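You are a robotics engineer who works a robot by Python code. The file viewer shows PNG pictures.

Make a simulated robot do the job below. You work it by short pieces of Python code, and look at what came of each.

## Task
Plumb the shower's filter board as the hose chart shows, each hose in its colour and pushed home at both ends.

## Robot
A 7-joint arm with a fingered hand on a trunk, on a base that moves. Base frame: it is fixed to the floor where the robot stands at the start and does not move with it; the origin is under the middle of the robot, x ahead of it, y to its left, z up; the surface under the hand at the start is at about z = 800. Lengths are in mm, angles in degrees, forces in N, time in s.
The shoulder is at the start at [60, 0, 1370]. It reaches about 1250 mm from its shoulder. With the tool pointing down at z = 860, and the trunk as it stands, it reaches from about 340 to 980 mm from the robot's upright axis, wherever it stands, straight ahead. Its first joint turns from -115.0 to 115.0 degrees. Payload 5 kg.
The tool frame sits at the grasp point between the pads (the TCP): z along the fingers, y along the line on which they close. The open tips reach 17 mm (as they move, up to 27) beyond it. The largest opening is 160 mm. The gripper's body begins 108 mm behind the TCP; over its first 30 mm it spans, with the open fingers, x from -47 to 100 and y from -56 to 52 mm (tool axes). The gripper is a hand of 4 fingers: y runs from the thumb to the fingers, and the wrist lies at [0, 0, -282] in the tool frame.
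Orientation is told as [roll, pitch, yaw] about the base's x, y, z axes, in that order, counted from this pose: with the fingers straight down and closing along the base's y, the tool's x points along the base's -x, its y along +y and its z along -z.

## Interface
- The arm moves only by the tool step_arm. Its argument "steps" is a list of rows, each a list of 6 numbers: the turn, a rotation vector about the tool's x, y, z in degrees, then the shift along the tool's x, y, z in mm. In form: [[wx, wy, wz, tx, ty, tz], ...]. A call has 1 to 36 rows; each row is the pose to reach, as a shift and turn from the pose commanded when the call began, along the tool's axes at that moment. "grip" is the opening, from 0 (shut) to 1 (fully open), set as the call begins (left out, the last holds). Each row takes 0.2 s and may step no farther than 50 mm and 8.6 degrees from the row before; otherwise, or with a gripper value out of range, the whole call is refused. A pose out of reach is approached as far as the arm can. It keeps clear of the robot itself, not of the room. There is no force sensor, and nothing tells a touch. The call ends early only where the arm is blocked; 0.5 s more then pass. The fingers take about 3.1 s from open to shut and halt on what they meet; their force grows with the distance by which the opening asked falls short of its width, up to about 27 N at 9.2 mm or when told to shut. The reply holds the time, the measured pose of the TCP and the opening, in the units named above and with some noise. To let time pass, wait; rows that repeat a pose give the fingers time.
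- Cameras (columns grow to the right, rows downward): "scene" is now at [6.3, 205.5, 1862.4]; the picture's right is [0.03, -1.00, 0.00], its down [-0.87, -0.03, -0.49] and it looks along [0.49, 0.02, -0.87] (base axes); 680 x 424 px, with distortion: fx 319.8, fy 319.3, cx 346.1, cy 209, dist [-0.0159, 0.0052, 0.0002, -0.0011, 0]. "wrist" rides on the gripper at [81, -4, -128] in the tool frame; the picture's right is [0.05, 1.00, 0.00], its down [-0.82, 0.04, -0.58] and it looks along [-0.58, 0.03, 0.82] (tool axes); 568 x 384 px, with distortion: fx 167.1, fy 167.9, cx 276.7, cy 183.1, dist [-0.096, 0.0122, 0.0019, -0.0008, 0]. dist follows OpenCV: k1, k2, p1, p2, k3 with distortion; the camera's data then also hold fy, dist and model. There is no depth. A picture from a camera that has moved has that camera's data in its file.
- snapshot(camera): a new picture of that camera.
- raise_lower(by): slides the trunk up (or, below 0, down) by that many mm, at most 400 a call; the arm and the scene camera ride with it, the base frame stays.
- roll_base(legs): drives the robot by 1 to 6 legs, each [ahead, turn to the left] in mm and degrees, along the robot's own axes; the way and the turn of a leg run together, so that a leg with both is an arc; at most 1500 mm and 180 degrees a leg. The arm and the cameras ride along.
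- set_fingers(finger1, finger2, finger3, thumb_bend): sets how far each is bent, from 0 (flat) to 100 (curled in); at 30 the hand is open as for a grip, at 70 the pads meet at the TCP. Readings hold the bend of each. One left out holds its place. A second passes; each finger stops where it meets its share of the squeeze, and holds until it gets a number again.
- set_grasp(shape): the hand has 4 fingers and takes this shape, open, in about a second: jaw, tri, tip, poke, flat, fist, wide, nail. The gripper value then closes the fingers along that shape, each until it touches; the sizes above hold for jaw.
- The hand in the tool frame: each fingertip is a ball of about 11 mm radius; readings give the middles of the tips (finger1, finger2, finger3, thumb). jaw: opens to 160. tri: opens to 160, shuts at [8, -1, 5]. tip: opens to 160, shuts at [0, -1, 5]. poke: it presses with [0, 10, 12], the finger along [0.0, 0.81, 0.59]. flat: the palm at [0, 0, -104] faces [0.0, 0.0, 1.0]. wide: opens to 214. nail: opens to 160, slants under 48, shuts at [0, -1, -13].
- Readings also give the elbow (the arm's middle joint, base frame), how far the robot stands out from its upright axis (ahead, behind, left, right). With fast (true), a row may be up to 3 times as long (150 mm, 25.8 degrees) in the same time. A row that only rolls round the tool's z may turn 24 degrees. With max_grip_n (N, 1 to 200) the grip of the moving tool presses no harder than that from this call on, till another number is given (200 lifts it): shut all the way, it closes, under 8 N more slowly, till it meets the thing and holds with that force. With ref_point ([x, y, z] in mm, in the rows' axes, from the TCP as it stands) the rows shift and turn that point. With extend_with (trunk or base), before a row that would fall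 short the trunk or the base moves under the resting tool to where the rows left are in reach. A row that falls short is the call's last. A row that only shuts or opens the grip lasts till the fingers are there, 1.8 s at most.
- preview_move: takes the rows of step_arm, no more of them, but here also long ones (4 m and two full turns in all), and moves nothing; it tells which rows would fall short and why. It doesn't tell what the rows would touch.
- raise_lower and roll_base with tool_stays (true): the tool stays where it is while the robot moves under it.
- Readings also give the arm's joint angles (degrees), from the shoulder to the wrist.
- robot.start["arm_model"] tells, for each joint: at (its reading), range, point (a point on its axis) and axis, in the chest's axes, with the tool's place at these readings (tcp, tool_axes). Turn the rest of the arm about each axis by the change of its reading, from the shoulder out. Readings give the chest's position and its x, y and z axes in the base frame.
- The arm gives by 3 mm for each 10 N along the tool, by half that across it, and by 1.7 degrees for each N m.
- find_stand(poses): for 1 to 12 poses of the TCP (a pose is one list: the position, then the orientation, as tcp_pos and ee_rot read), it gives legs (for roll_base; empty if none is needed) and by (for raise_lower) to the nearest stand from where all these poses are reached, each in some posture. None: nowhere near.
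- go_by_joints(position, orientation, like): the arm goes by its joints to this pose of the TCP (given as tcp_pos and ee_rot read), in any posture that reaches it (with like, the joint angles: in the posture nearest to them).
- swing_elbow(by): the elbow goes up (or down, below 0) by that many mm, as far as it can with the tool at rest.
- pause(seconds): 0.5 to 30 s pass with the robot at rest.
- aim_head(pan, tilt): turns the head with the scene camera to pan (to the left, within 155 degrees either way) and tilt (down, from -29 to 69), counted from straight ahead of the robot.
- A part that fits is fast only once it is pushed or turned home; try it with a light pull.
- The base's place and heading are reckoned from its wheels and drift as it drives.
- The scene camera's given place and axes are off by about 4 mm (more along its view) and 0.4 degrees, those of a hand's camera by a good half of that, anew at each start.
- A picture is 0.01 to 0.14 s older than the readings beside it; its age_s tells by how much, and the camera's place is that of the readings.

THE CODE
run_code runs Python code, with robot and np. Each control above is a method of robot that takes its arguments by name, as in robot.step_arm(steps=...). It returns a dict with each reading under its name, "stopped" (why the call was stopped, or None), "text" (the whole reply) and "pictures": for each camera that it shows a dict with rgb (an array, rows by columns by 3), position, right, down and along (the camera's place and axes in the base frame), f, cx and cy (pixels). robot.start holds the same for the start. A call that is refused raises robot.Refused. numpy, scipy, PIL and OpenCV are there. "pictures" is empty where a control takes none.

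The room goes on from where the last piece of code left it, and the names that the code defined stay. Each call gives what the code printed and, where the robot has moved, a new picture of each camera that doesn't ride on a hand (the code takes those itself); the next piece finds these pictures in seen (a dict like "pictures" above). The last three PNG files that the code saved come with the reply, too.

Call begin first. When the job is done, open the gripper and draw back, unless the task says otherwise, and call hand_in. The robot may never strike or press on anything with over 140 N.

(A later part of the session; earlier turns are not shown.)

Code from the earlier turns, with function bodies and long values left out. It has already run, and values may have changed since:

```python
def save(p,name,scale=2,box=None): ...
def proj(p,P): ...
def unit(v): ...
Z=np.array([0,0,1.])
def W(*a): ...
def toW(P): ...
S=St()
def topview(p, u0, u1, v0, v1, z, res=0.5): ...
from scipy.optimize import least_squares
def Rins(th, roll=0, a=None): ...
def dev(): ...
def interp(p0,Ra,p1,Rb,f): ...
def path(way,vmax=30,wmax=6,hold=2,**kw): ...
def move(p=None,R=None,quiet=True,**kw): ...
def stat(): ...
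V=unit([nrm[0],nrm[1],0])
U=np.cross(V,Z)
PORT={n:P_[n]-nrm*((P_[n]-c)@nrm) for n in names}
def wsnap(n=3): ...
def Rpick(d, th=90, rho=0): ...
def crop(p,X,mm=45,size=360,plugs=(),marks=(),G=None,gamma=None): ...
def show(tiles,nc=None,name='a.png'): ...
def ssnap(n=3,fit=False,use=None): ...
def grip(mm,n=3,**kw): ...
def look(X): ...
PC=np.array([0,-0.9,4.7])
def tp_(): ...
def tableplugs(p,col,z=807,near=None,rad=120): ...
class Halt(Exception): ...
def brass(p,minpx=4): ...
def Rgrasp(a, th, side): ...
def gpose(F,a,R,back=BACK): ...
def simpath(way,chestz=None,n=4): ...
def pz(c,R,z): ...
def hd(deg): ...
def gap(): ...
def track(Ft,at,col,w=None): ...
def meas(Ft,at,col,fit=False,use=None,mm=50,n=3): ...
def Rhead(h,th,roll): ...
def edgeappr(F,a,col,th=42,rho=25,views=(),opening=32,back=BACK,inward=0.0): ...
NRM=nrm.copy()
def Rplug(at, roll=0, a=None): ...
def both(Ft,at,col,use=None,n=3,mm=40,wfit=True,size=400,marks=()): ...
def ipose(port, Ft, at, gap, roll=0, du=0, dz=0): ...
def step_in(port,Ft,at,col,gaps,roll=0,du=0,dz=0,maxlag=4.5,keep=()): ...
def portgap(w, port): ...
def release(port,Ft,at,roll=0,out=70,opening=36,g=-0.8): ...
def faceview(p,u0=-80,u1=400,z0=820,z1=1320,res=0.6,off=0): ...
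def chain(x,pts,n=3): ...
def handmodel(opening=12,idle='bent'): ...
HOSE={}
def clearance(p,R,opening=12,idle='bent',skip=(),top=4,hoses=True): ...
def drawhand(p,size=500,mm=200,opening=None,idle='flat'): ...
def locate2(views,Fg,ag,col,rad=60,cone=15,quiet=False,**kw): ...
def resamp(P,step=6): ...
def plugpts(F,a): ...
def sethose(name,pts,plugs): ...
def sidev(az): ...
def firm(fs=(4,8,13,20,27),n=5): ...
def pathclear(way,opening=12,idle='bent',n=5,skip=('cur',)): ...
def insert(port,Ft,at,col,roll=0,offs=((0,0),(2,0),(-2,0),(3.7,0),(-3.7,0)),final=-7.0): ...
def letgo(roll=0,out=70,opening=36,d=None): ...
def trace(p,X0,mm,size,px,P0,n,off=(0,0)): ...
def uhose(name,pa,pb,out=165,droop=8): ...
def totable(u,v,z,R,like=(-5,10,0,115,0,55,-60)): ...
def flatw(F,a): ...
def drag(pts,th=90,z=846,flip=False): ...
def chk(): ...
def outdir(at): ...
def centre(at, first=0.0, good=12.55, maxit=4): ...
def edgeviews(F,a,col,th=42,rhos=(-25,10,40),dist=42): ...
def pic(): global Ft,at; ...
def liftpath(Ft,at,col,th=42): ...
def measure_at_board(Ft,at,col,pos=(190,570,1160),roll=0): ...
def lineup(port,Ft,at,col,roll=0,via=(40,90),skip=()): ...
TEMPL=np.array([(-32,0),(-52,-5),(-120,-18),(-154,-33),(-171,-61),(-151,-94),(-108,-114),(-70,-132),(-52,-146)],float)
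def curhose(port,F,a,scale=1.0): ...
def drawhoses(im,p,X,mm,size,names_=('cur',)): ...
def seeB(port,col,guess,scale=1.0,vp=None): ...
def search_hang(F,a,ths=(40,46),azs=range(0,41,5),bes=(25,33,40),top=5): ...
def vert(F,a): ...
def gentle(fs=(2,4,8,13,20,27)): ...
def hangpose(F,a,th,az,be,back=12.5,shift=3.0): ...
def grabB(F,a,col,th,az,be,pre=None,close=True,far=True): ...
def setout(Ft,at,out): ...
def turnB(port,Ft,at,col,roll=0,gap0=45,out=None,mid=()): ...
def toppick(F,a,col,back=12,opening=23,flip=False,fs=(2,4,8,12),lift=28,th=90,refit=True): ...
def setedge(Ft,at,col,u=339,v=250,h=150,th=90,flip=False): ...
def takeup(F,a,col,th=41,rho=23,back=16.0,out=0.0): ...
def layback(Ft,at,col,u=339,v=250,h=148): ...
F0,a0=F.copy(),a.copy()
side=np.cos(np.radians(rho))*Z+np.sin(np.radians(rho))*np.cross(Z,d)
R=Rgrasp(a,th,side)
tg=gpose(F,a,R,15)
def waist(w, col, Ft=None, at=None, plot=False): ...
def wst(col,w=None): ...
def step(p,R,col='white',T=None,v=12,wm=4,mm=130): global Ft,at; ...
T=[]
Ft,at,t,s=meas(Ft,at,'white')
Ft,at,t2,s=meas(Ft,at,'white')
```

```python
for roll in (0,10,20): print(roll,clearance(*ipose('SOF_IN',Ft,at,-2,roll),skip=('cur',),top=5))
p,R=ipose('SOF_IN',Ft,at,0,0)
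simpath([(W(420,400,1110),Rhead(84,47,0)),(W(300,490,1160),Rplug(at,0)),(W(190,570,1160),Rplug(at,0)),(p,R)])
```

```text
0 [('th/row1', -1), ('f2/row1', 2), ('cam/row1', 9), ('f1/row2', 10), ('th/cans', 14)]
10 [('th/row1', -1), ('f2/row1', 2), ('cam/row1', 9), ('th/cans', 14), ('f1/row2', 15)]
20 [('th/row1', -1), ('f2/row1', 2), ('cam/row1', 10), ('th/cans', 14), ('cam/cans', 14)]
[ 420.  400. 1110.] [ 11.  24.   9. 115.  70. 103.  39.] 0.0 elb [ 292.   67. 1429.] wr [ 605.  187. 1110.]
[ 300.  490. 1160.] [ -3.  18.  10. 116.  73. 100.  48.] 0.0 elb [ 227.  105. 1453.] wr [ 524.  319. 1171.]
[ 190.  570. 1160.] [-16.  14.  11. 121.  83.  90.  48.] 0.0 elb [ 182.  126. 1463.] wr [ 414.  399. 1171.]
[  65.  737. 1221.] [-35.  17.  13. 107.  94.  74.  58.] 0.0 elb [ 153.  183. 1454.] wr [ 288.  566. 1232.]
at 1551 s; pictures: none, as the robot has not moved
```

```python
move(W(420,400,1110),Rhead(84,50,0),vmax=14,wmax=3,hold=0);chk();print(S.open)
Ft,at,T=measure_at_board(Ft,at,'white')
stat();show(T+[crop(S.s,S.cp-V*50-Z*30,170,300)])
p,R=ipose('SOF_IN',Ft,at,0,0);simpath([(p,R)])
```

```text
11.8
t 1559.5 ports 14 4 xw [-1.39  1.   -0.39  0.1   0.17 -0.08] F [11.4 -1.3 14. ] th 51.3 skew -4.6 back 14.7 out 0.2 open 11.8
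t 1559.5 cmdW [ 190.  570. 1160.] dev [-0.74 -1.13 -0.5 ] [ 0.03 -0.11 -0.11] q [ -4.  15.  24. 121.  81.  87.  49.] elbW [ 199.  107. 1463.] chest 990.2 open 11.8
[  66.  737. 1221.] [-25.  18.  26. 108.  92.  69.  58.] 0.0 elb [ 175.  169. 1454.] wr [ 286.  561. 1234.]
at 1560 s; pictures: scene, a.png
```

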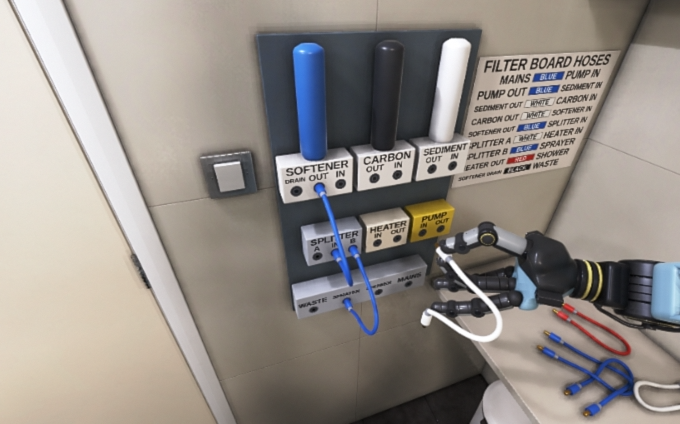

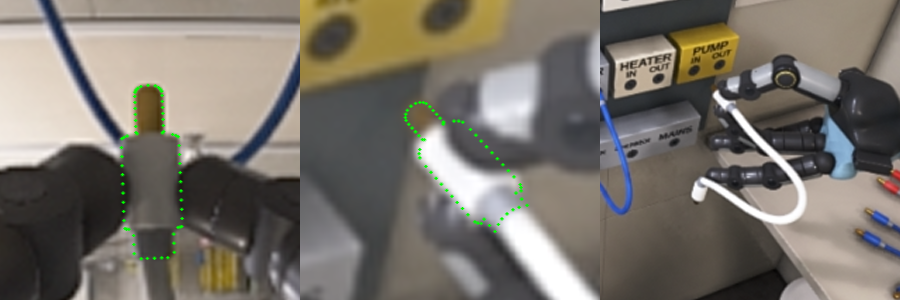

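```python
Ft2,at2,t=lineup('SOF_IN',Ft,at,'white')
show(t+[crop(S.s,S.cp-V*50-Z*30,170,300)]);stat()
```

```text
path ('f1/row2', 20) home [('th/row1', 0), ('f2/row1', 3), ('f1/row2', 9)]
t 1568.6 ports 6 2 xw [-0.82  0.8   0.06 -0.08 -0.08 -0.02] F [11.1 -1.8 13.9] th 52.3 skew -6.8 back 14.5 out 0.5 open 11.8
t 1568.6 cmdW [  65.68  711.88 1220.62] dev [0.16 0.01 0.38] [-0.04  0.08 -0.09] q [-17.  16.  33. 111.  92.  68.  58.] elbW [ 178.  146. 1461.] chest 990.2 open 11.8
at 1569 s; pictures: scene, a.png
```

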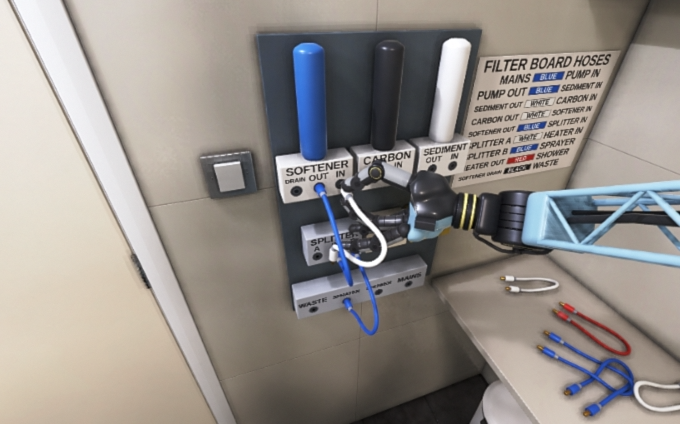

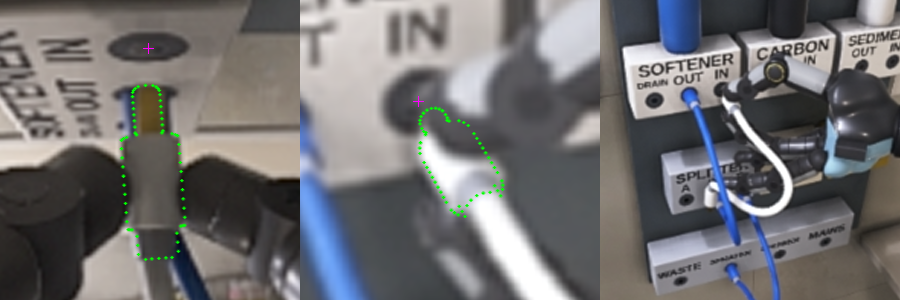

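```python
Ft=(Ft+2*Ft2)/3;at=unit(at+2*at2)
T=insert('SOF_IN',Ft,at,'white')
s=ssnap();show(T+[crop(s,PORT['SOF_IN']-V*60-Z*70,130,260)])
```

```text
try (0, 0) [0.3 1.  0.8]
lag [2.3 3.9 3.2 4.4 5.3 6.6 7.8] rot [ 0.27 -0.04  0.49] open 13.0
pull lag -0.4
at 1585 s; pictures: scene, a.png
```

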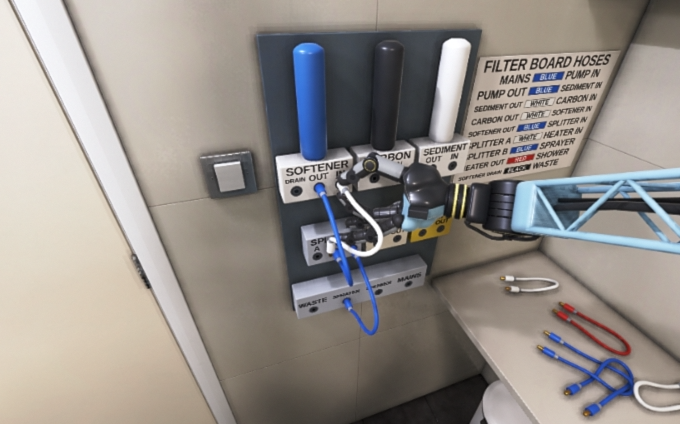

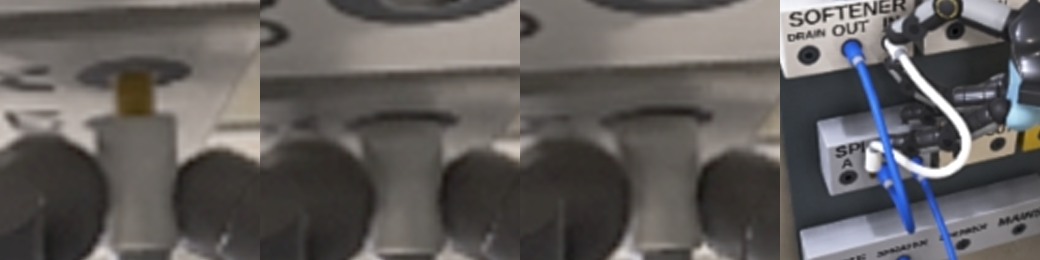

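```python
def gog(port,g,roll=0,v=3):
    p,R=ipose(port,Ft,at,g,roll);move(p,R,vmax=v,hold=3);return round(-dev()[0]@NRM,1)
T=[]
for g in (2,4.3,-1,-5,0.8):
    print(g,gog('SOF_IN',g),S.open);T.append(crop(wsnap(3),PORT['SOF_IN']-V*5,22,240,gamma=0.6))
show(T)
```

```text
2 -0.6 12.7
4.3 -1.7 12.6
-1 1.1 12.7
-5 4.7 12.6
0.8 -0.7 12.5
at 1590 s; pictures: scene, a.png
```

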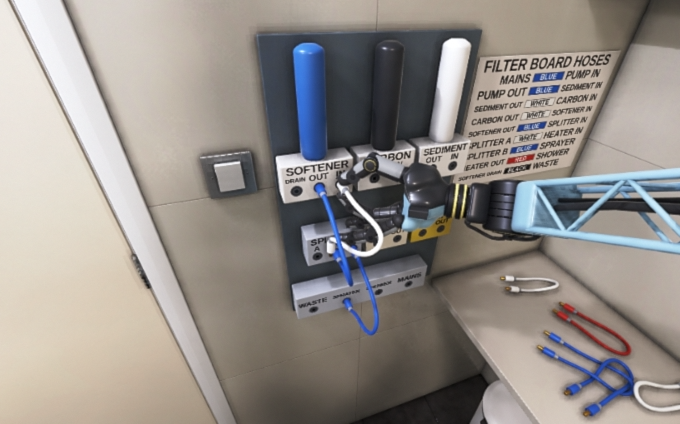

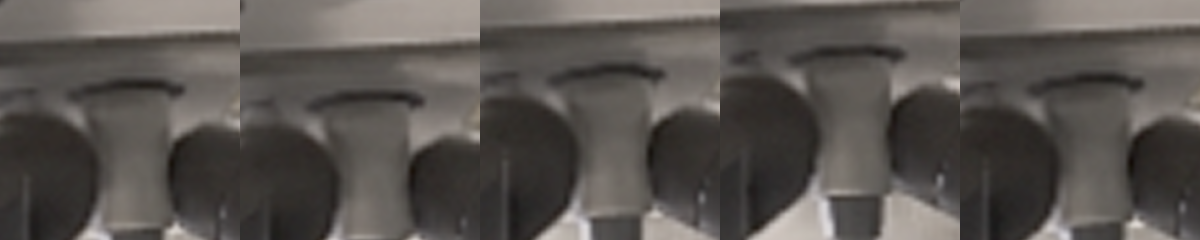

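```python
letgo(0)
s=ssnap(2);T0=crop(s,PORT['SOF_IN']-V*60-Z*70,150,400)
grip(90,1,max_grip_n=200);move(PORT['SOF_IN']+W(170,-100,-100),Rins(45,0),vmax=15);grip(90,3)
w=wsnap();s=ssnap(3,True);X=PORT['SOF_IN']-V*70-Z*70
show([T0,crop(w,X,160,400,gamma=0.7),crop(s,X,150,400)])
print(brass(w,4))
```

```text
fitcam 12 rms 0.109 [-0.79 -0.24 -0.09  0.01  0.05  0.01]
[(np.float64(354.4831460674157), np.float64(11.775280898876405), 89), (np.float64(311.61538461538464), np.float64(55.38461538461539), 13), (np.float64(304.8), np.float64(56.4), 5), (np.float64(288.7142857142857), np.float64(167.57142857142858), 7), (np.float64(291.20512820512823), np.float64(220.7051282051282), 78), (np.float64(263.9), np.float64(244.95), 20)]
at 1599 s; pictures: scene, a.png
```

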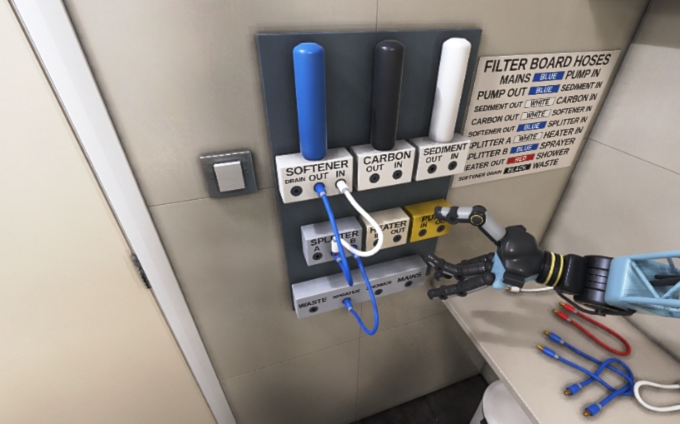

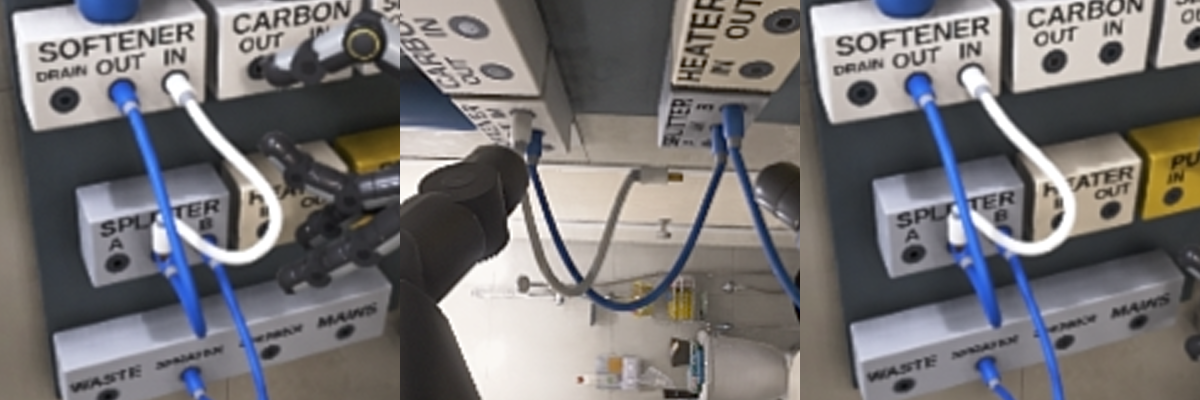

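```python
print(TEMPL)
move(PORT['SOF_IN']+W(150,-110,-115),Rins(45,0),vmax=15);
w=wsnap();s=ssnap(3,True)
g=W(45,708,1095)
F,a=locate2([w,s],g,-Z,'white',rad=45,extra=vert)
X=PORT['SOF_IN']-V*70-Z*70
show([crop(w,X,130,600,[(F,a)],gamma=0.7),crop(s,X,130,600,[(F,a)])])
```

```text
[[ -32.    0.]
 [ -52.   -5.]
 [-120.  -18.]
 [-154.  -33.]
 [-171.  -61.]
 [-151.  -94.]
 [-108. -114.]
 [ -70. -132.]
 [ -52. -146.]]
fitcam 11 rms 0.108 [-0.6  -0.31  0.09  0.    0.04  0.01]
plug F [  37.54  713.44 1096.  ] a [0.012, -0.003, -1.0] [(62, 0.12), (54, 0.35)] sd [0.19 0.17 0.23 0.63 0.74]
at 1600 s; pictures: scene, a.png
```

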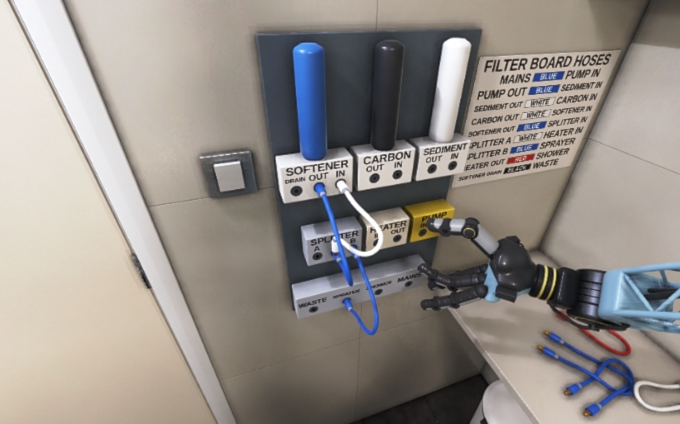

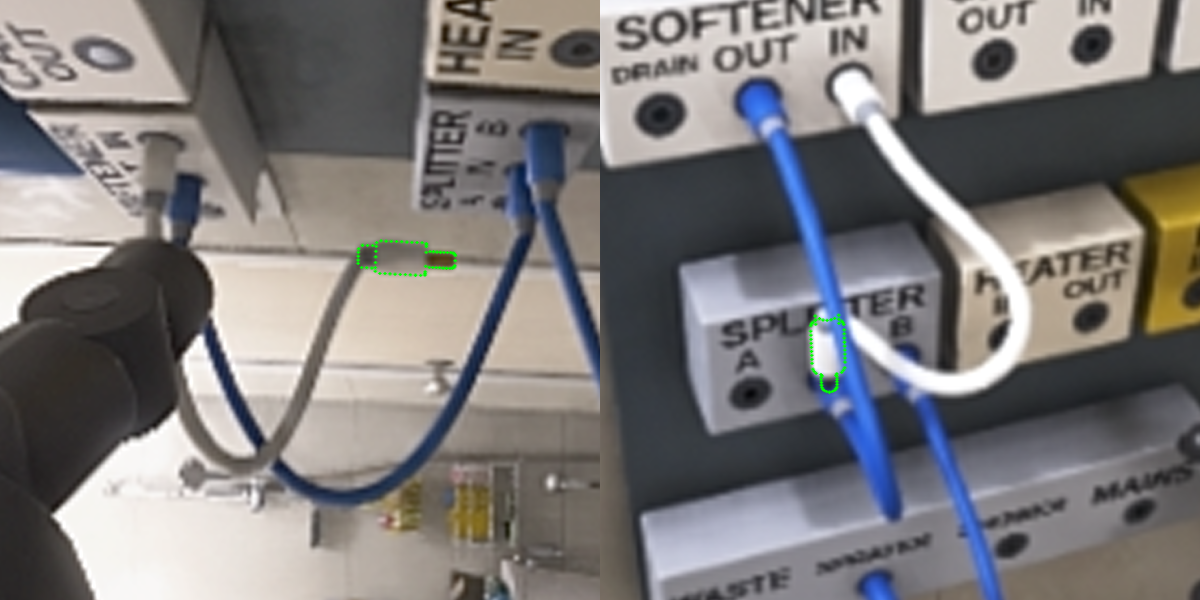

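```python
def tilepx(p,X0,mm,size,px,off=(0,0)):
    u0=proj(p,X0);k=size/(2*mm*p['f']/((X0-p['position'])@p['along']))
    return (np.array(px,float)-off-size/2)/k+u0
def dense2(P,n=200):
    P=np.array(P,float);s=np.r_[0,np.cumsum(np.linalg.norm(np.diff(P,axis=0),axis=1))]
    from scipy.interpolate import CubicSpline
    return CubicSpline(s,P)(np.linspace(0,s[-1],n))
def fithose(obs,P0):
    P0=np.array(P0,float);D=[(p,dense2(px)) for p,px in obs]
    def f(x):
        P=P0.copy();P[1:-1]=x.reshape(-1,3);Q=dense2(P,40);r=[]
        for p,d in D:
            dd=np.linalg.norm(proj(p,Q)[:,None]-d[None],axis=2);r+= [dd.min(1),np.linalg.norm(proj(p,dense2(P,200))[:,None]-d[None,::10],axis=2).min(0)]
        l=np.linalg.norm(np.diff(P,axis=0),axis=1)
        return np.r_[np.concatenate(r),0.1*(l-l.mean()),0.03*np.diff(P,2,axis=0).ravel()]
    s=least_squares(f,P0[1:-1].ravel(),diff_step=1e-3,max_nfev=40)
    P=P0.copy();P[1:-1]=s.x.reshape(-1,3);print('hose rms',np.sqrt(np.mean(s.fun**2)).round(2),'len',np.linalg.norm(np.diff(dense2(P),axis=0),axis=1).sum().round());return P
pw=tilepx(w,X,130,600,[(152,215),(160,300),(178,385),(205,445),(240,468),(275,440),(305,380),(330,310),(355,262)])
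ps=tilepx(s,X,130,600,[(872,118),(915,180),(965,230),(1005,275),(1020,320),(1005,365),(955,388),(900,372),(860,340),(828,315)],(600,0))
A=PORT['SOF_IN']
P0=[A-32*V,W(75,690,1215),W(92,655,1208),W(105,622,1192),W(100,610,1162),W(80,640,1145),W(58,678,1137),F-32*a]
P=fithose([(w,pw),(s,ps)],P0);print(toW(P).round())
WH=toW(P-A)
sethose('cur',P,[(A,V)])
print(search_hang(F,a,ths=(46,52,58),azs=range(-10,51,10),bes=(15,25,33,45,60),top=10))
```

```text
hose rms 0.48 len 261.0
[[  62.  723. 1221.]
 [  69.  685. 1210.]
 [  81.  658. 1199.]
 [  90.  634. 1188.]
 [  79.  611. 1170.]
 [  48.  637. 1152.]
 [  39.  679. 1142.]
 [  37.  714. 1128.]]
(58, 0, 25, [('f3/blue1', -6), ('th/row1', 8), ('th/row2', 9)], [('f3/blue1', -4), ('th/row1', 10)])
(58, 0, 15, [('f3/blue1', -7), ('f3/cur', 2), ('th/row2', 5)], [('f3/cur', 1), ('f1/blue1', 4)])
(52, -10, 25, [('palm/row1', -4), ('th/row1', -2), ('f3/blue1', 7)], [('f3/blue1', -8), ('palm/row1', -4)])
(46, -10, 25, [('th/row1', -6), ('palm/row1', 0), ('f3/cur', 3)], [('f3/blue1', -9), ('th/row1', -4)])
(58, 0, 33, [('f3/blue1', -2), ('th/cur', 8), ('th/row1', 9)], [('f3/blue1', -10), ('f1/blue2', 11)])
(52, 0, 25, [('f3/blue1', -8), ('f3/cur', 3), ('th/row1', 5)], [('f3/blue1', -2), ('f3/cur', 3)])
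(52, 0, 33, [('f3/blue1', -6), ('th/row1', 6), ('f3/cur', 8)], [('f3/blue1', -10), ('f3/cur', 8)])
(58, -10, 25, [('cam/row2', -7), ('palm/row1', -2), ('wrist/row1', -1)], [('f3/blue1', -10), ('cam/row2', -7)])
(58, 20, 33, [('f3/blue1', -7), ('palm/cur', -5), ('f3/cur', -5)], [('palm/cur', -5), ('f3/cur', -5)])
(52, 0, 15, [('f3/blue1', -9), ('f3/cur', -5), ('th/row1', 0)], [('f3/cur', -4), ('th/row1', 0)])
(58, 0, 25)
at 1600 s; pictures: none, as the robot has not moved
```

```python
HB=[13.3]
def hangpose(F,a,th,az,be,back=None,shift=3.0):
    back=HB[0] if back is None else back
    sd=sidev(az);tdir=np.cross(Z,sd)
    ab=unit(np.cos(np.radians(be))*a+np.sin(np.radians(be))*tdir)
    R=Rgrasp(ab,th,sd);c=F-back*a+shift*tdir;Fb=c+back*ab
    return gpose(Fb,ab,R,back),R,Fb,ab
p,R,_,_=hangpose(F,a,52,1,31)
print(clearance(p,R,32,'flat',top=6))
simpath([(p+U*110-V*15,R),(p+U*40,R),(p,R)])
FB,aB=F.copy(),a.copy()
```

```text
[('f3/blue1', -9), ('f3/cur', 5), ('th/row1', 5), ('th/cur', 8), ('palm/cur', 9), ('th/row2', 12)]
[ 151.  699. 1111.] [-23.  24.  24.  94.  51.  73. 122.] 0.0 elb [ 218.  201. 1428.] wr [ 370.  605. 1262.]
[  81.  714. 1111.] [-28.  22.  24.  97.  54.  68. 123.] 0.0 elb [ 192.  205. 1436.] wr [ 300.  620. 1262.]
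[  41.  714. 1111.] [-31.  21.  25.  99.  55.  65. 124.] 0.0 elb [ 175.  202. 1441.] wr [ 260.  620. 1262.]
at 1600 s; pictures: none, as the robot has not moved
```

```python
Ft,at=grabB(F,a,'white',52,1,31,pre=(p+U*130-V*15,R))
print(wst('white')[0]);stat()
```

```text
path ('th/row1', 6)
fitcam 8 rms 0.111 [-0.87 -0.3   0.11  0.01  0.06  0.  ]
plug F [  37.63  712.45 1095.4 ] a [0.043, 0.001, -0.999] [(64, 0.14), (48, 0.28)] sd [0.19 0.1  0.13 0.43 0.69]
moved [-1.    0.55 -0.19] dev [ 0.53 -1.65 -0.72]
open [11.2, 11.2, 10.7, 10.6, 10.6, 10.6]
t 1621.0 F [13.1  2.5 10.9] th 46.8 skew 3.2 tip [280.  141.3] rear [275.5 188.5] gap 12.0
back 13.9
12.4
t 1621.0 cmdW [  40.67  713.04 1110.82] dev [ 0.55 -1.97 -0.72] [-0.09  0.27  0.08] q [-27.  21.  30. 100.  53.  63. 125.] elbW [ 183.  193. 1444.] chest 990.1 open 10.6
at 1621 s; pictures: scene, a.png
```

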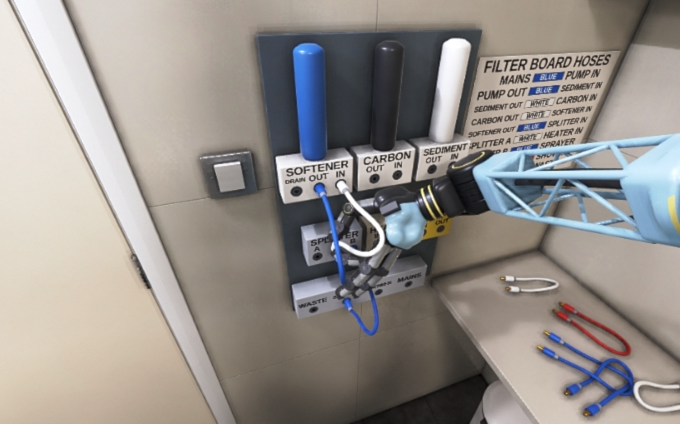

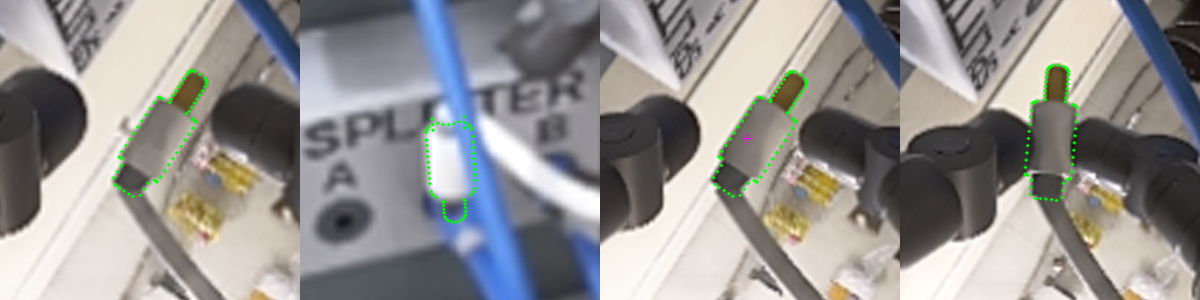

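```python
Ft=setout(Ft,at,0);Ft[1]=0.5
p1=S.cp+W(55,-8,15)
pe,Re=ipose('CAR_OUT',Ft,at,45,0)
pm,Rm=interp(p1,S.cR,pe,Re,0.5)
mid=[(p1,S.cR),(pm+W(5,-5,0),Rm)]
simpath(mid+[(pe,Re)])
Ft,at=turnB('CAR_OUT',Ft,at,'white',out=0,mid=mid)
print(wst('white')[0])
```

```text
[  96.  705. 1126.] [-23.  21.  30.  97.  51.  68. 125.] 0.0 elb [ 199.  187. 1441.] wr [ 310.  607. 1281.]
[ 120.  694. 1173.] [-15.  15.  30. 108.  75.  65.  85.] 0.0 elb [ 180.  138. 1462.] wr [ 330.  525. 1258.]
[ 135.  693. 1220.] [-12.  17.  31. 114.  95.  74.  47.] 0.0 elb [ 195.  138. 1457.] wr [ 340.  500. 1209.]
path ('f3/blue1', -12) home [('f2/row1', 0), ('th/row1', 1), ('f1/row2', 12)]
t 1626.9 ports 7 3 xw [-0.73 -0.06 -0.12 -0.09 -0.06 -0.08] F [11.3  1.7 14.3] th 48.0 skew 1.3 back 14.9 out -0.4 open 10.6
t 1628.7 ports 6 3 xw [-0.03  0.    0.02 -0.12 -0.12  0.03] F [11.5  2.3 13.8] th 49.9 skew 1.6 back 14.7 out -0.4 open 10.6
12.3
at 1629 s; pictures: scene, a.png
```

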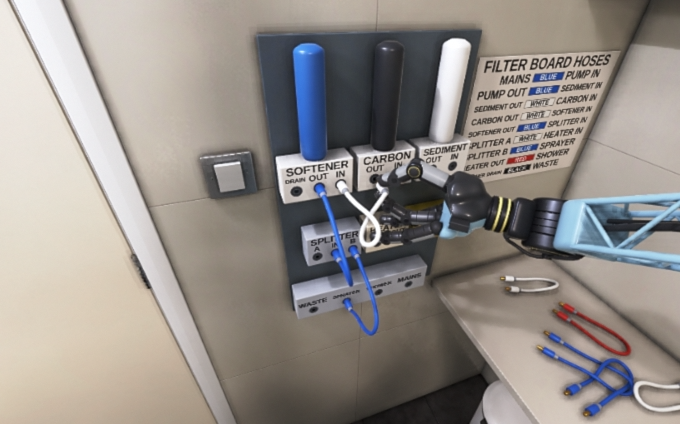

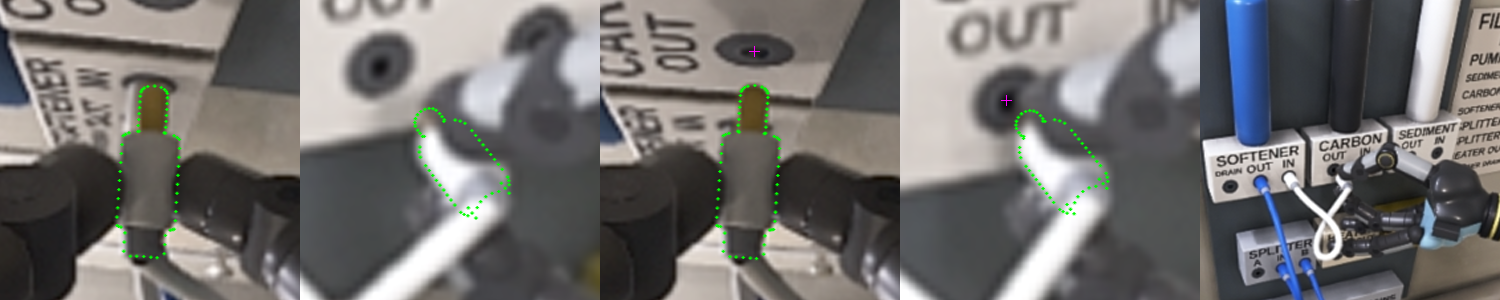

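```python
T=insert('CAR_OUT',Ft,at,'white')
for g in (3.5,-4,0.3):
    print(g,gog('CAR_OUT',g),S.open);T.append(crop(wsnap(3),S.cp+S.cR@Ft,25,260,gamma=0.6))
show(T,3)
```

```text
try (0, 0) [-1.9 -0.1 -0.7]
lag [0.7 1.1 2.5 1.9 2.9 3.2 4.6] rot [-0.16  0.03  0.32] open 11.3
pull lag -3.6
3.5 -1.5 11.2
-4 3.6 11.3
0.3 -0.2 11.3
at 1645 s; pictures: scene, a.png
```

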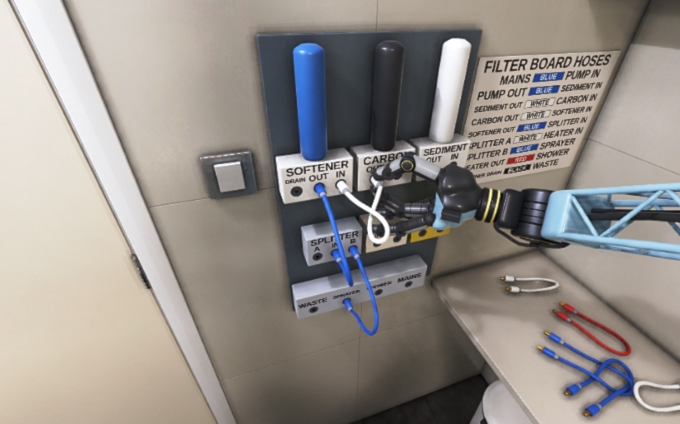

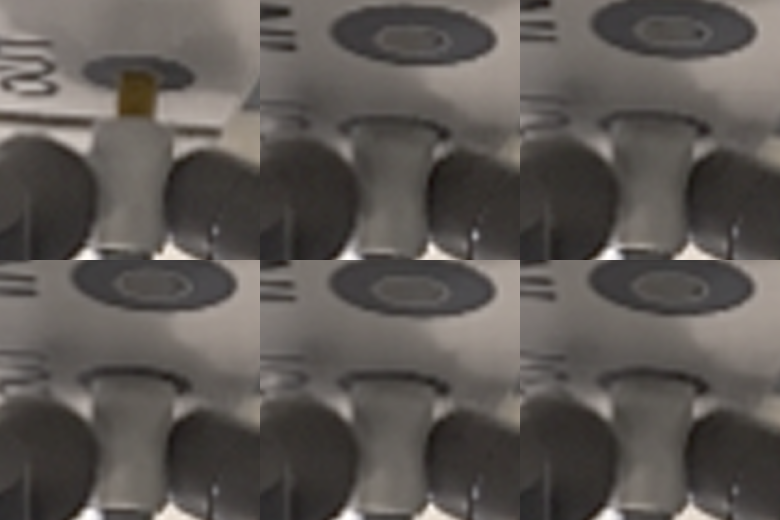

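```python
letgo(0)
grip(120,1,max_grip_n=200);move(PORT['CAR_OUT']+W(130,-120,-20),Rins(50,0),vmax=15);grip(120,3)
w=wsnap();s=ssnap(3,True);X=W(97,690,1190)
show([crop(w,X,110,600,gamma=0.7),crop(s,X,110,600)])
```

```text
fitcam 11 rms 0.094 [-0.3  -0.65 -0.01 -0.02  0.01  0.01]
at 1654 s; pictures: scene, a.png
```

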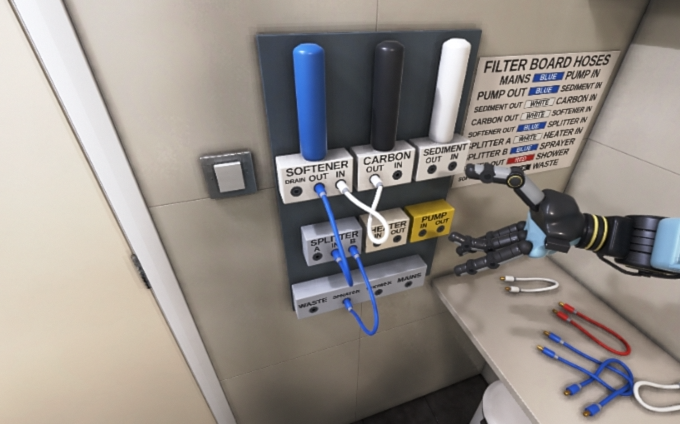

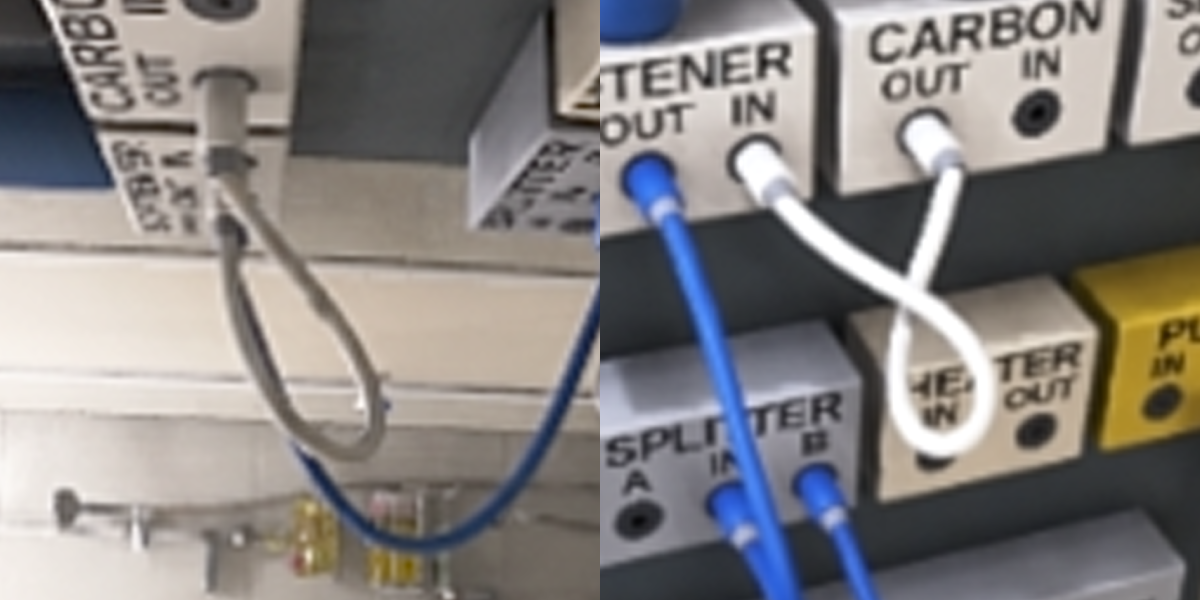

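```python
pw=tilepx(w,X,110,600,[(230,250),(238,310),(262,380),(300,435),(348,455),(377,425),(362,365),(315,295),(265,232),(225,180)])
ps=tilepx(s,X,110,600,[(782,200),(830,250),(900,288),(955,330),(982,385),(970,430),(940,447),(905,420),(898,360),(915,280),(952,170)],(600,0))
A,B=PORT['SOF_IN'],PORT['CAR_OUT']
P0=[A-32*V,W(75,690,1213),W(95,655,1200),W(100,622,1175),W(85,625,1148),W(90,655,1165),W(112,690,1192),B-32*V]
P=fithose([(w,pw),(s,ps)],P0);print(toW(P).round())
sethose('white1',P,[(A,V),(B,V)]);HOSE.pop('cur',None)
move(W(330,520,1130),Rhead(85,45,0),vmax=25)
totable(600,300,900,Rpick(hd(80)))
look(W(600,400,807));grip(160,3);stat()
w=wsnap();s=ssnap()
show([topview(w,450,800,150,760,807,0.7)]);save(s,'b.png',2,(100,100,450,330))
```

```text
hose rms 0.44 len 258.0
[[  62.  723. 1221.]
 [  78.  686. 1211.]
 [ 101.  656. 1200.]
 [ 105.  634. 1179.]
 [  89.  644. 1159.]
 [  91.  673. 1169.]
 [ 103.  696. 1189.]
 [ 132.  723. 1220.]]
t 1663.5 cmdW [600. 300. 900.] dev [ 1.44 -0.1  -0.4 ] [0.02 0.1  0.16] q [ -9.  22.  -3. 107.   2.  51.  36.] elbW [ 254.  129. 1439.] chest 988.9 open 160.1
at 1664 s; pictures: scene, a.png, b.png
```

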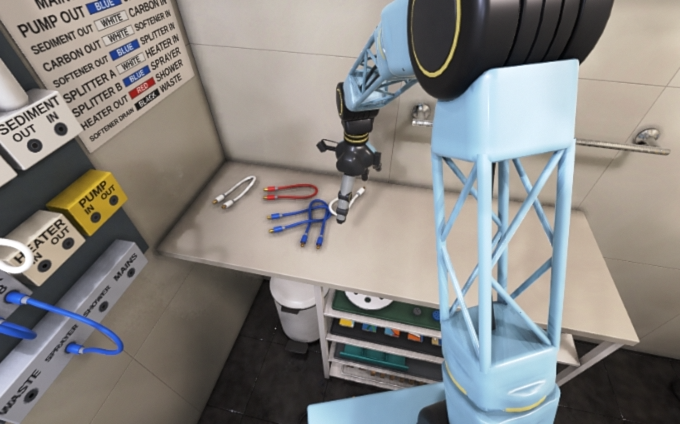

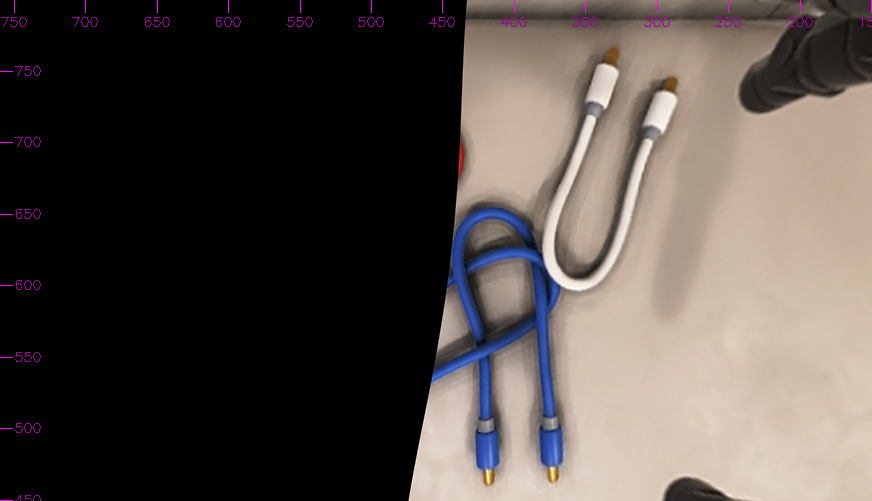

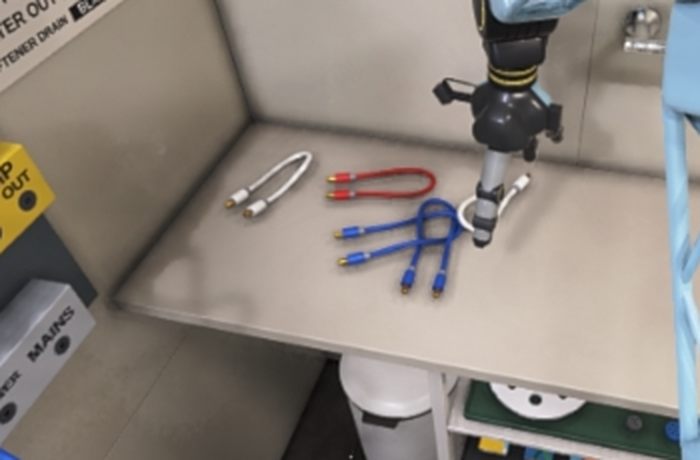

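```python
grip(100,5,max_grip_n=200);print(tp_())
f2=np.array([0,62,7.])
def hookpose(u,v,hy,z=813.0):
    R=Rpick(hd(hy+90));return W(u,v,z)-R@f2,R
p,R=hookpose(622,347,20,860);move(p,R,wmax=7,hold=2)
w=wsnap();T=[crop(w,W(622,347,807),90,400,marks=[W(622,347,807)])]
print(clearance(*hookpose(622,347,20),100,'flat',top=4))
move(*hookpose(622,347,20,825),vmax=10,hold=0);move(*hookpose(622,347,20),vmax=4);print(toW(dev()[0]))
w=wsnap();T+=[crop(w,W(622,347,807),90,400,marks=[W(622,347,807)])]
path([hookpose(590,335,25),hookpose(565,295,55)],vmax=8,wmax=3)
s=ssnap();T+=[crop(s,W(620,330,807),160,400)]
show(T)
```

```text
[30.0, 122.5, -14.3] [-0.2, 60.0, 6.1] [-28.9, 123.0, -13.1] [0.1, -63.3, 3.1] open 100.4 bend [2.0, 45.0, 2.0, 45.0]
[('f2/counter', 2), ('th/counter', 2), ('f3/counter', 22), ('f1/counter', 22)]
[ 0.85 -0.24 -0.2 ]
at 1675 s; pictures: scene, a.png
```

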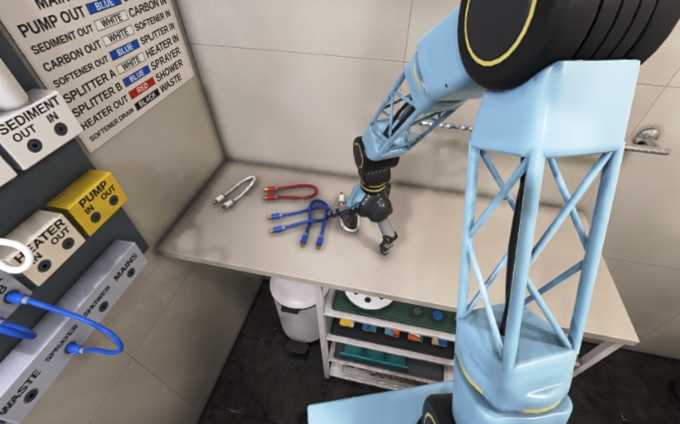

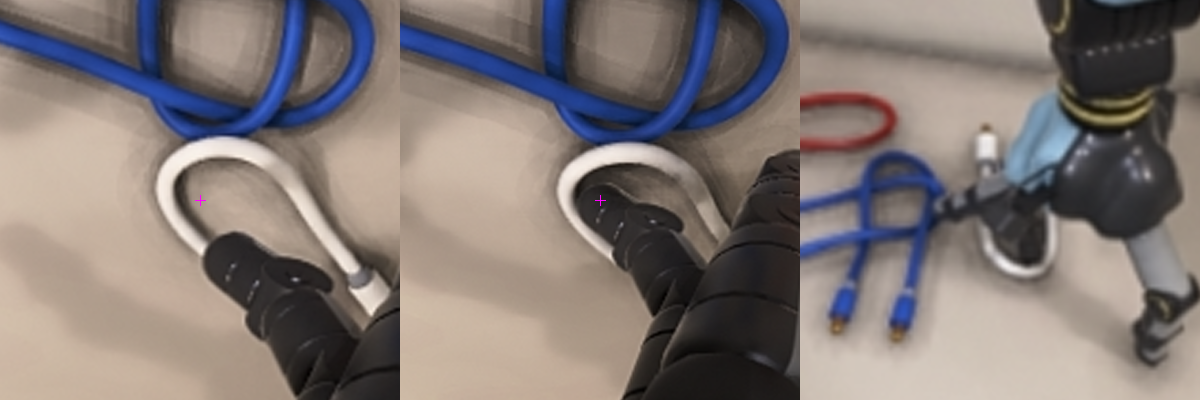

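```python
path([hookpose(550,230,75),hookpose(550,170,88),hookpose(553,100,92)],vmax=8,wmax=3)
move(S.cp+Z*50,None,vmax=10)
move(W(540,215,880),Rpick(hd(85)),vmax=20,wmax=7);grip(120,3)
w=wsnap();s=ssnap()
L=tableplugs(w,'white')
for F,a,sc in L: print(toW(F),np.degrees(np.arctan2(a@V,a@U)),sc)
show([topview(w,440,700,60,360,807,0.5),crop(s,W(550,200,807),150,520)])
```

```text
[565.46 227.97 807.  ] 64.8579095660486 0.7454789915966388
[618.5  201.85 807.  ] 60.85790956604862 0.7843361344537816
at 1689 s; pictures: scene, a.png
```

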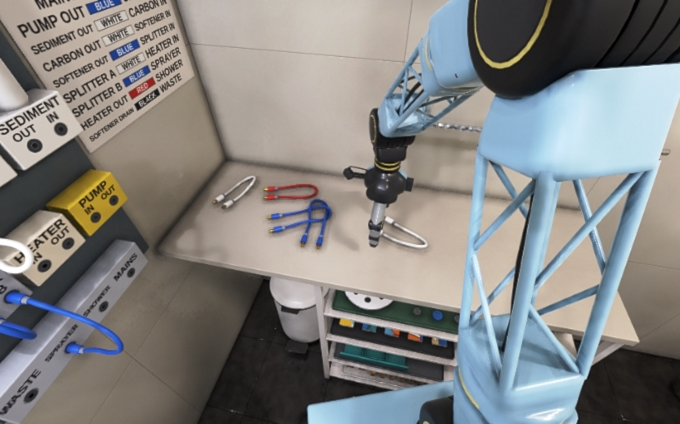

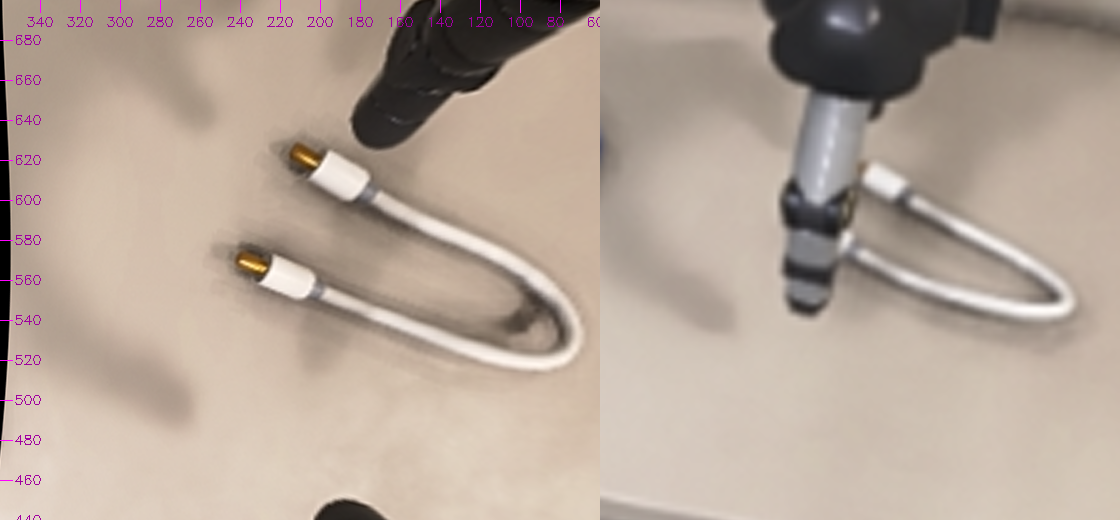

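```python
F,a=W(565.5,228,807),hd(65)
Ft,at,t=toppick(F,a,'white')
T=[t]
drag([(550,250,85),(510,262,110),(460,258,130),(400,250,145),(350,250,150)])
Ft,at,t=track(Ft,at,'white');T.append(t)
show(T,name='b.png')
F,a=setedge(Ft,at,'white')
print(toW(F),toW(a))
```

```text
plug F [566.89 232.02 818.59] a [0.334, 0.904, 0.268] [(61, 0.12)] sd [0.42 0.41 1.59 0.35 1.48]
dev [-0.52  1.01  1.3 ]
open [10.1, 10.1, 10.1]
t 1706.6 F [10.4  0.   4.8] th 103.7 skew 0.4 tip [276.7 148.5] rear [274.1 183.2] gap 12.2
t 1718.0 F [ 8.6 -0.3  8.3] th 102.2 skew 1.8 tip [276.6 148.6] rear [273.  183.2] gap 12.2
t 1720.7 F [10.  -0.2  6. ] th 102.0 skew 1.2 tip [276.7 148.1] rear [273.5 183.5] gap 12.3
plug F [331.4  257.33 807.08] a [-0.824, 0.56, 0.086] [(69, 0.44), (65, 0.28), (64, 0.32)] sd [0.07 0.08 0.2  0.38 0.75]
[331.4  257.33 807.08] [-0.82  0.56  0.09]
at 1733 s; pictures: scene, b.png, a.png
```

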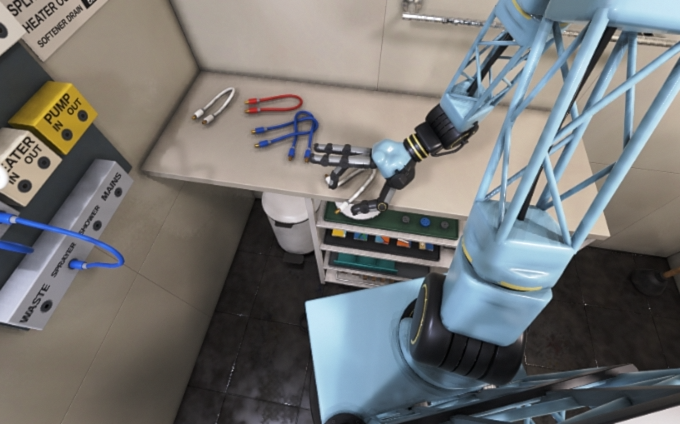

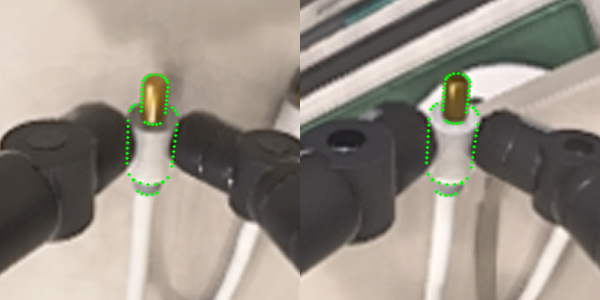

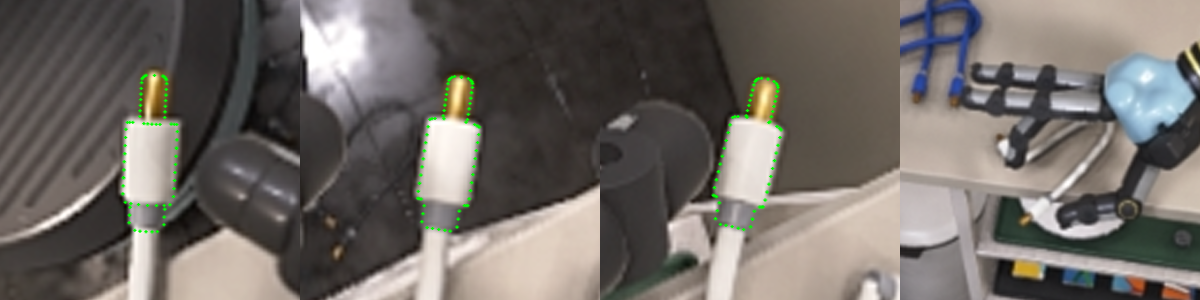

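```python
def takeup2(F,a,col,th=46,rho=25,back=16.0,o=0.0,target=14.4,tol=0.3):
    d=unit([a[0],a[1],0]);side=np.cos(np.radians(rho))*Z+np.sin(np.radians(rho))*np.cross(Z,d)
    R=Rgrasp(a,th,side);tg=gpose(F,a,R,back);side=-(R@outdir(R.T@a))
    c=clearance(tg,R,30,'both',top=3);print(c)
    if c[0][1]<-3: raise Halt('too close')
    grip(30,1,max_grip_n=200);move(tg+side*30,R);grip(28,3);T=[]
    for it in range(5):
        move(tg+side*o,R,vmax=5,hold=3)
        grip(21,2);grip(17,2);grip(0,8,max_grip_n=2)
        x,w=wst(col);print('o',round(o,1),'dev',round(dev()[0]@side,1),'open',S.open,'gap',round(gap(),1),'waist',x)
        T.append(crop(w,S.cp+S.cR@PC,25,240,gamma=0.6))
        if abs(x-target)<=tol: break
        o+=np.clip((x-target)/0.5,-4,2.5)*0.8
        grip(24,4,max_grip_n=200)
    else:
        show(T);raise Halt('not centred')
    firm(n=4);x,w=wst(col);print('waist',x)
    Ft,at,t=track(S.cR.T@(F-S.cp)+np.array([0,1.5,0]),S.cR.T@a,col,w)
    show(T+[crop(w,S.cp+S.cR@PC,25,240,gamma=0.6)],name='b.png')
    return setout(Ft,at,0),at
def lift2(col,th=47):
    T=[]
    move(S.cp+Z*25,S.cR,vmax=12,hold=0)
    way=[(W(420,235,860),Rhead(125,th,100)),(W(450,250,890),Rhead(105,th,75)),(W(460,255,925),Rhead(95,th,50)),(W(460,280,970),Rhead(88,th,25)),(W(460,300,1010),Rhead(84,th,0))]
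    for i,(p,R) in enumerate(way):
        move(p,R,vmax=12,wmax=4,hold=0 if i<4 else 3);print(S.open,end=' ');chk()
    look(W(450,280,950))
    global Ft,at
    Ft,at,t=track(Ft,at,col);Ft,at,t,s=meas(setout(Ft,at,0),at,col);print(S.open,wst(col)[0])
    for p in [(470,340,1040),(450,280,1010),(460,350,1060)]:
        move(W(*p),None,vmax=14,hold=3);print(S.open,round(gap(),1),wst(col)[0])
    Ft,at,t2,s=meas(Ft,at,col)
    show(t2+[crop(s,S.cp-S.cR@at*45-Z*25,150,300)])
F0,a0=F.copy(),a.copy()
Ft,at=takeup2(F,a,'white')
```

```text
[('f2/counter', 7), ('f3/counter', 14), ('th/counter', 15)]
o 0.0 dev -0.2 open 12.7 gap 14.6 waist 14.7
open [12.3, 12.1, 12.1, 11.5, 11.9]
waist 13.7
t 1748.8 F [12.1  0.5 13.4] th 39.5 skew -1.9 tip [276.4 141.9] rear [276.4 187. ] gap 11.3
at 1749 s; pictures: scene, b.png
```

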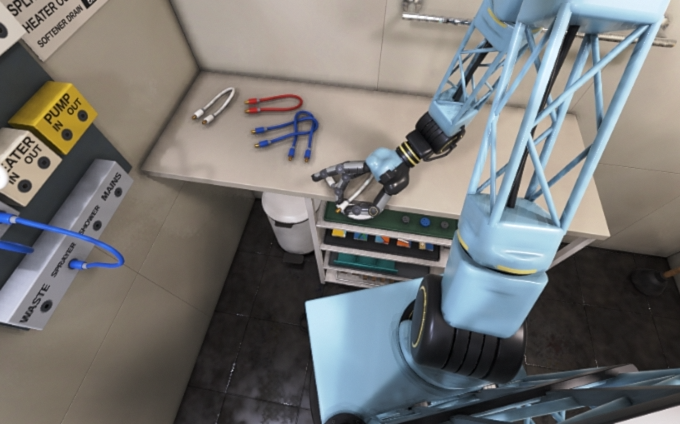

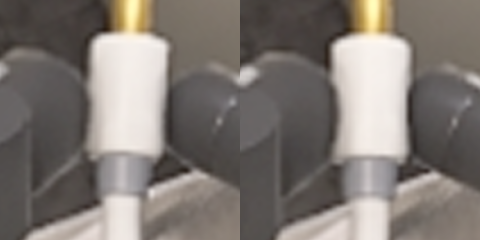

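```python
lift2('white')
```

```text
11.9 11.9 11.8 11.8 11.4 t 1763.1 F [ 9.6  0.1 16.2] th 38.7 skew 0.3 tip [276.4 143.3] rear [274.6 187.2] gap -4.0
t 1763.1 F [ 5.3  0.7 10.5] th 9.2 skew -0.2 back 6.6 out -4.3 tip [276.3 154.4] rear [276.1 186.2] gap -4.0
7.4 7.7
7.4 -4.0 8.0
7.4 -4.0 8.1
7.4 -4.0 6.9
t 1773.1 F [ 4.3  4.1 11.1] th 7.1 skew 5.0 back 7.3 out -3.5 tip [280.8 155.7] rear [276.8 185.7] gap -4.0
at 1774 s; pictures: scene, a.png
```

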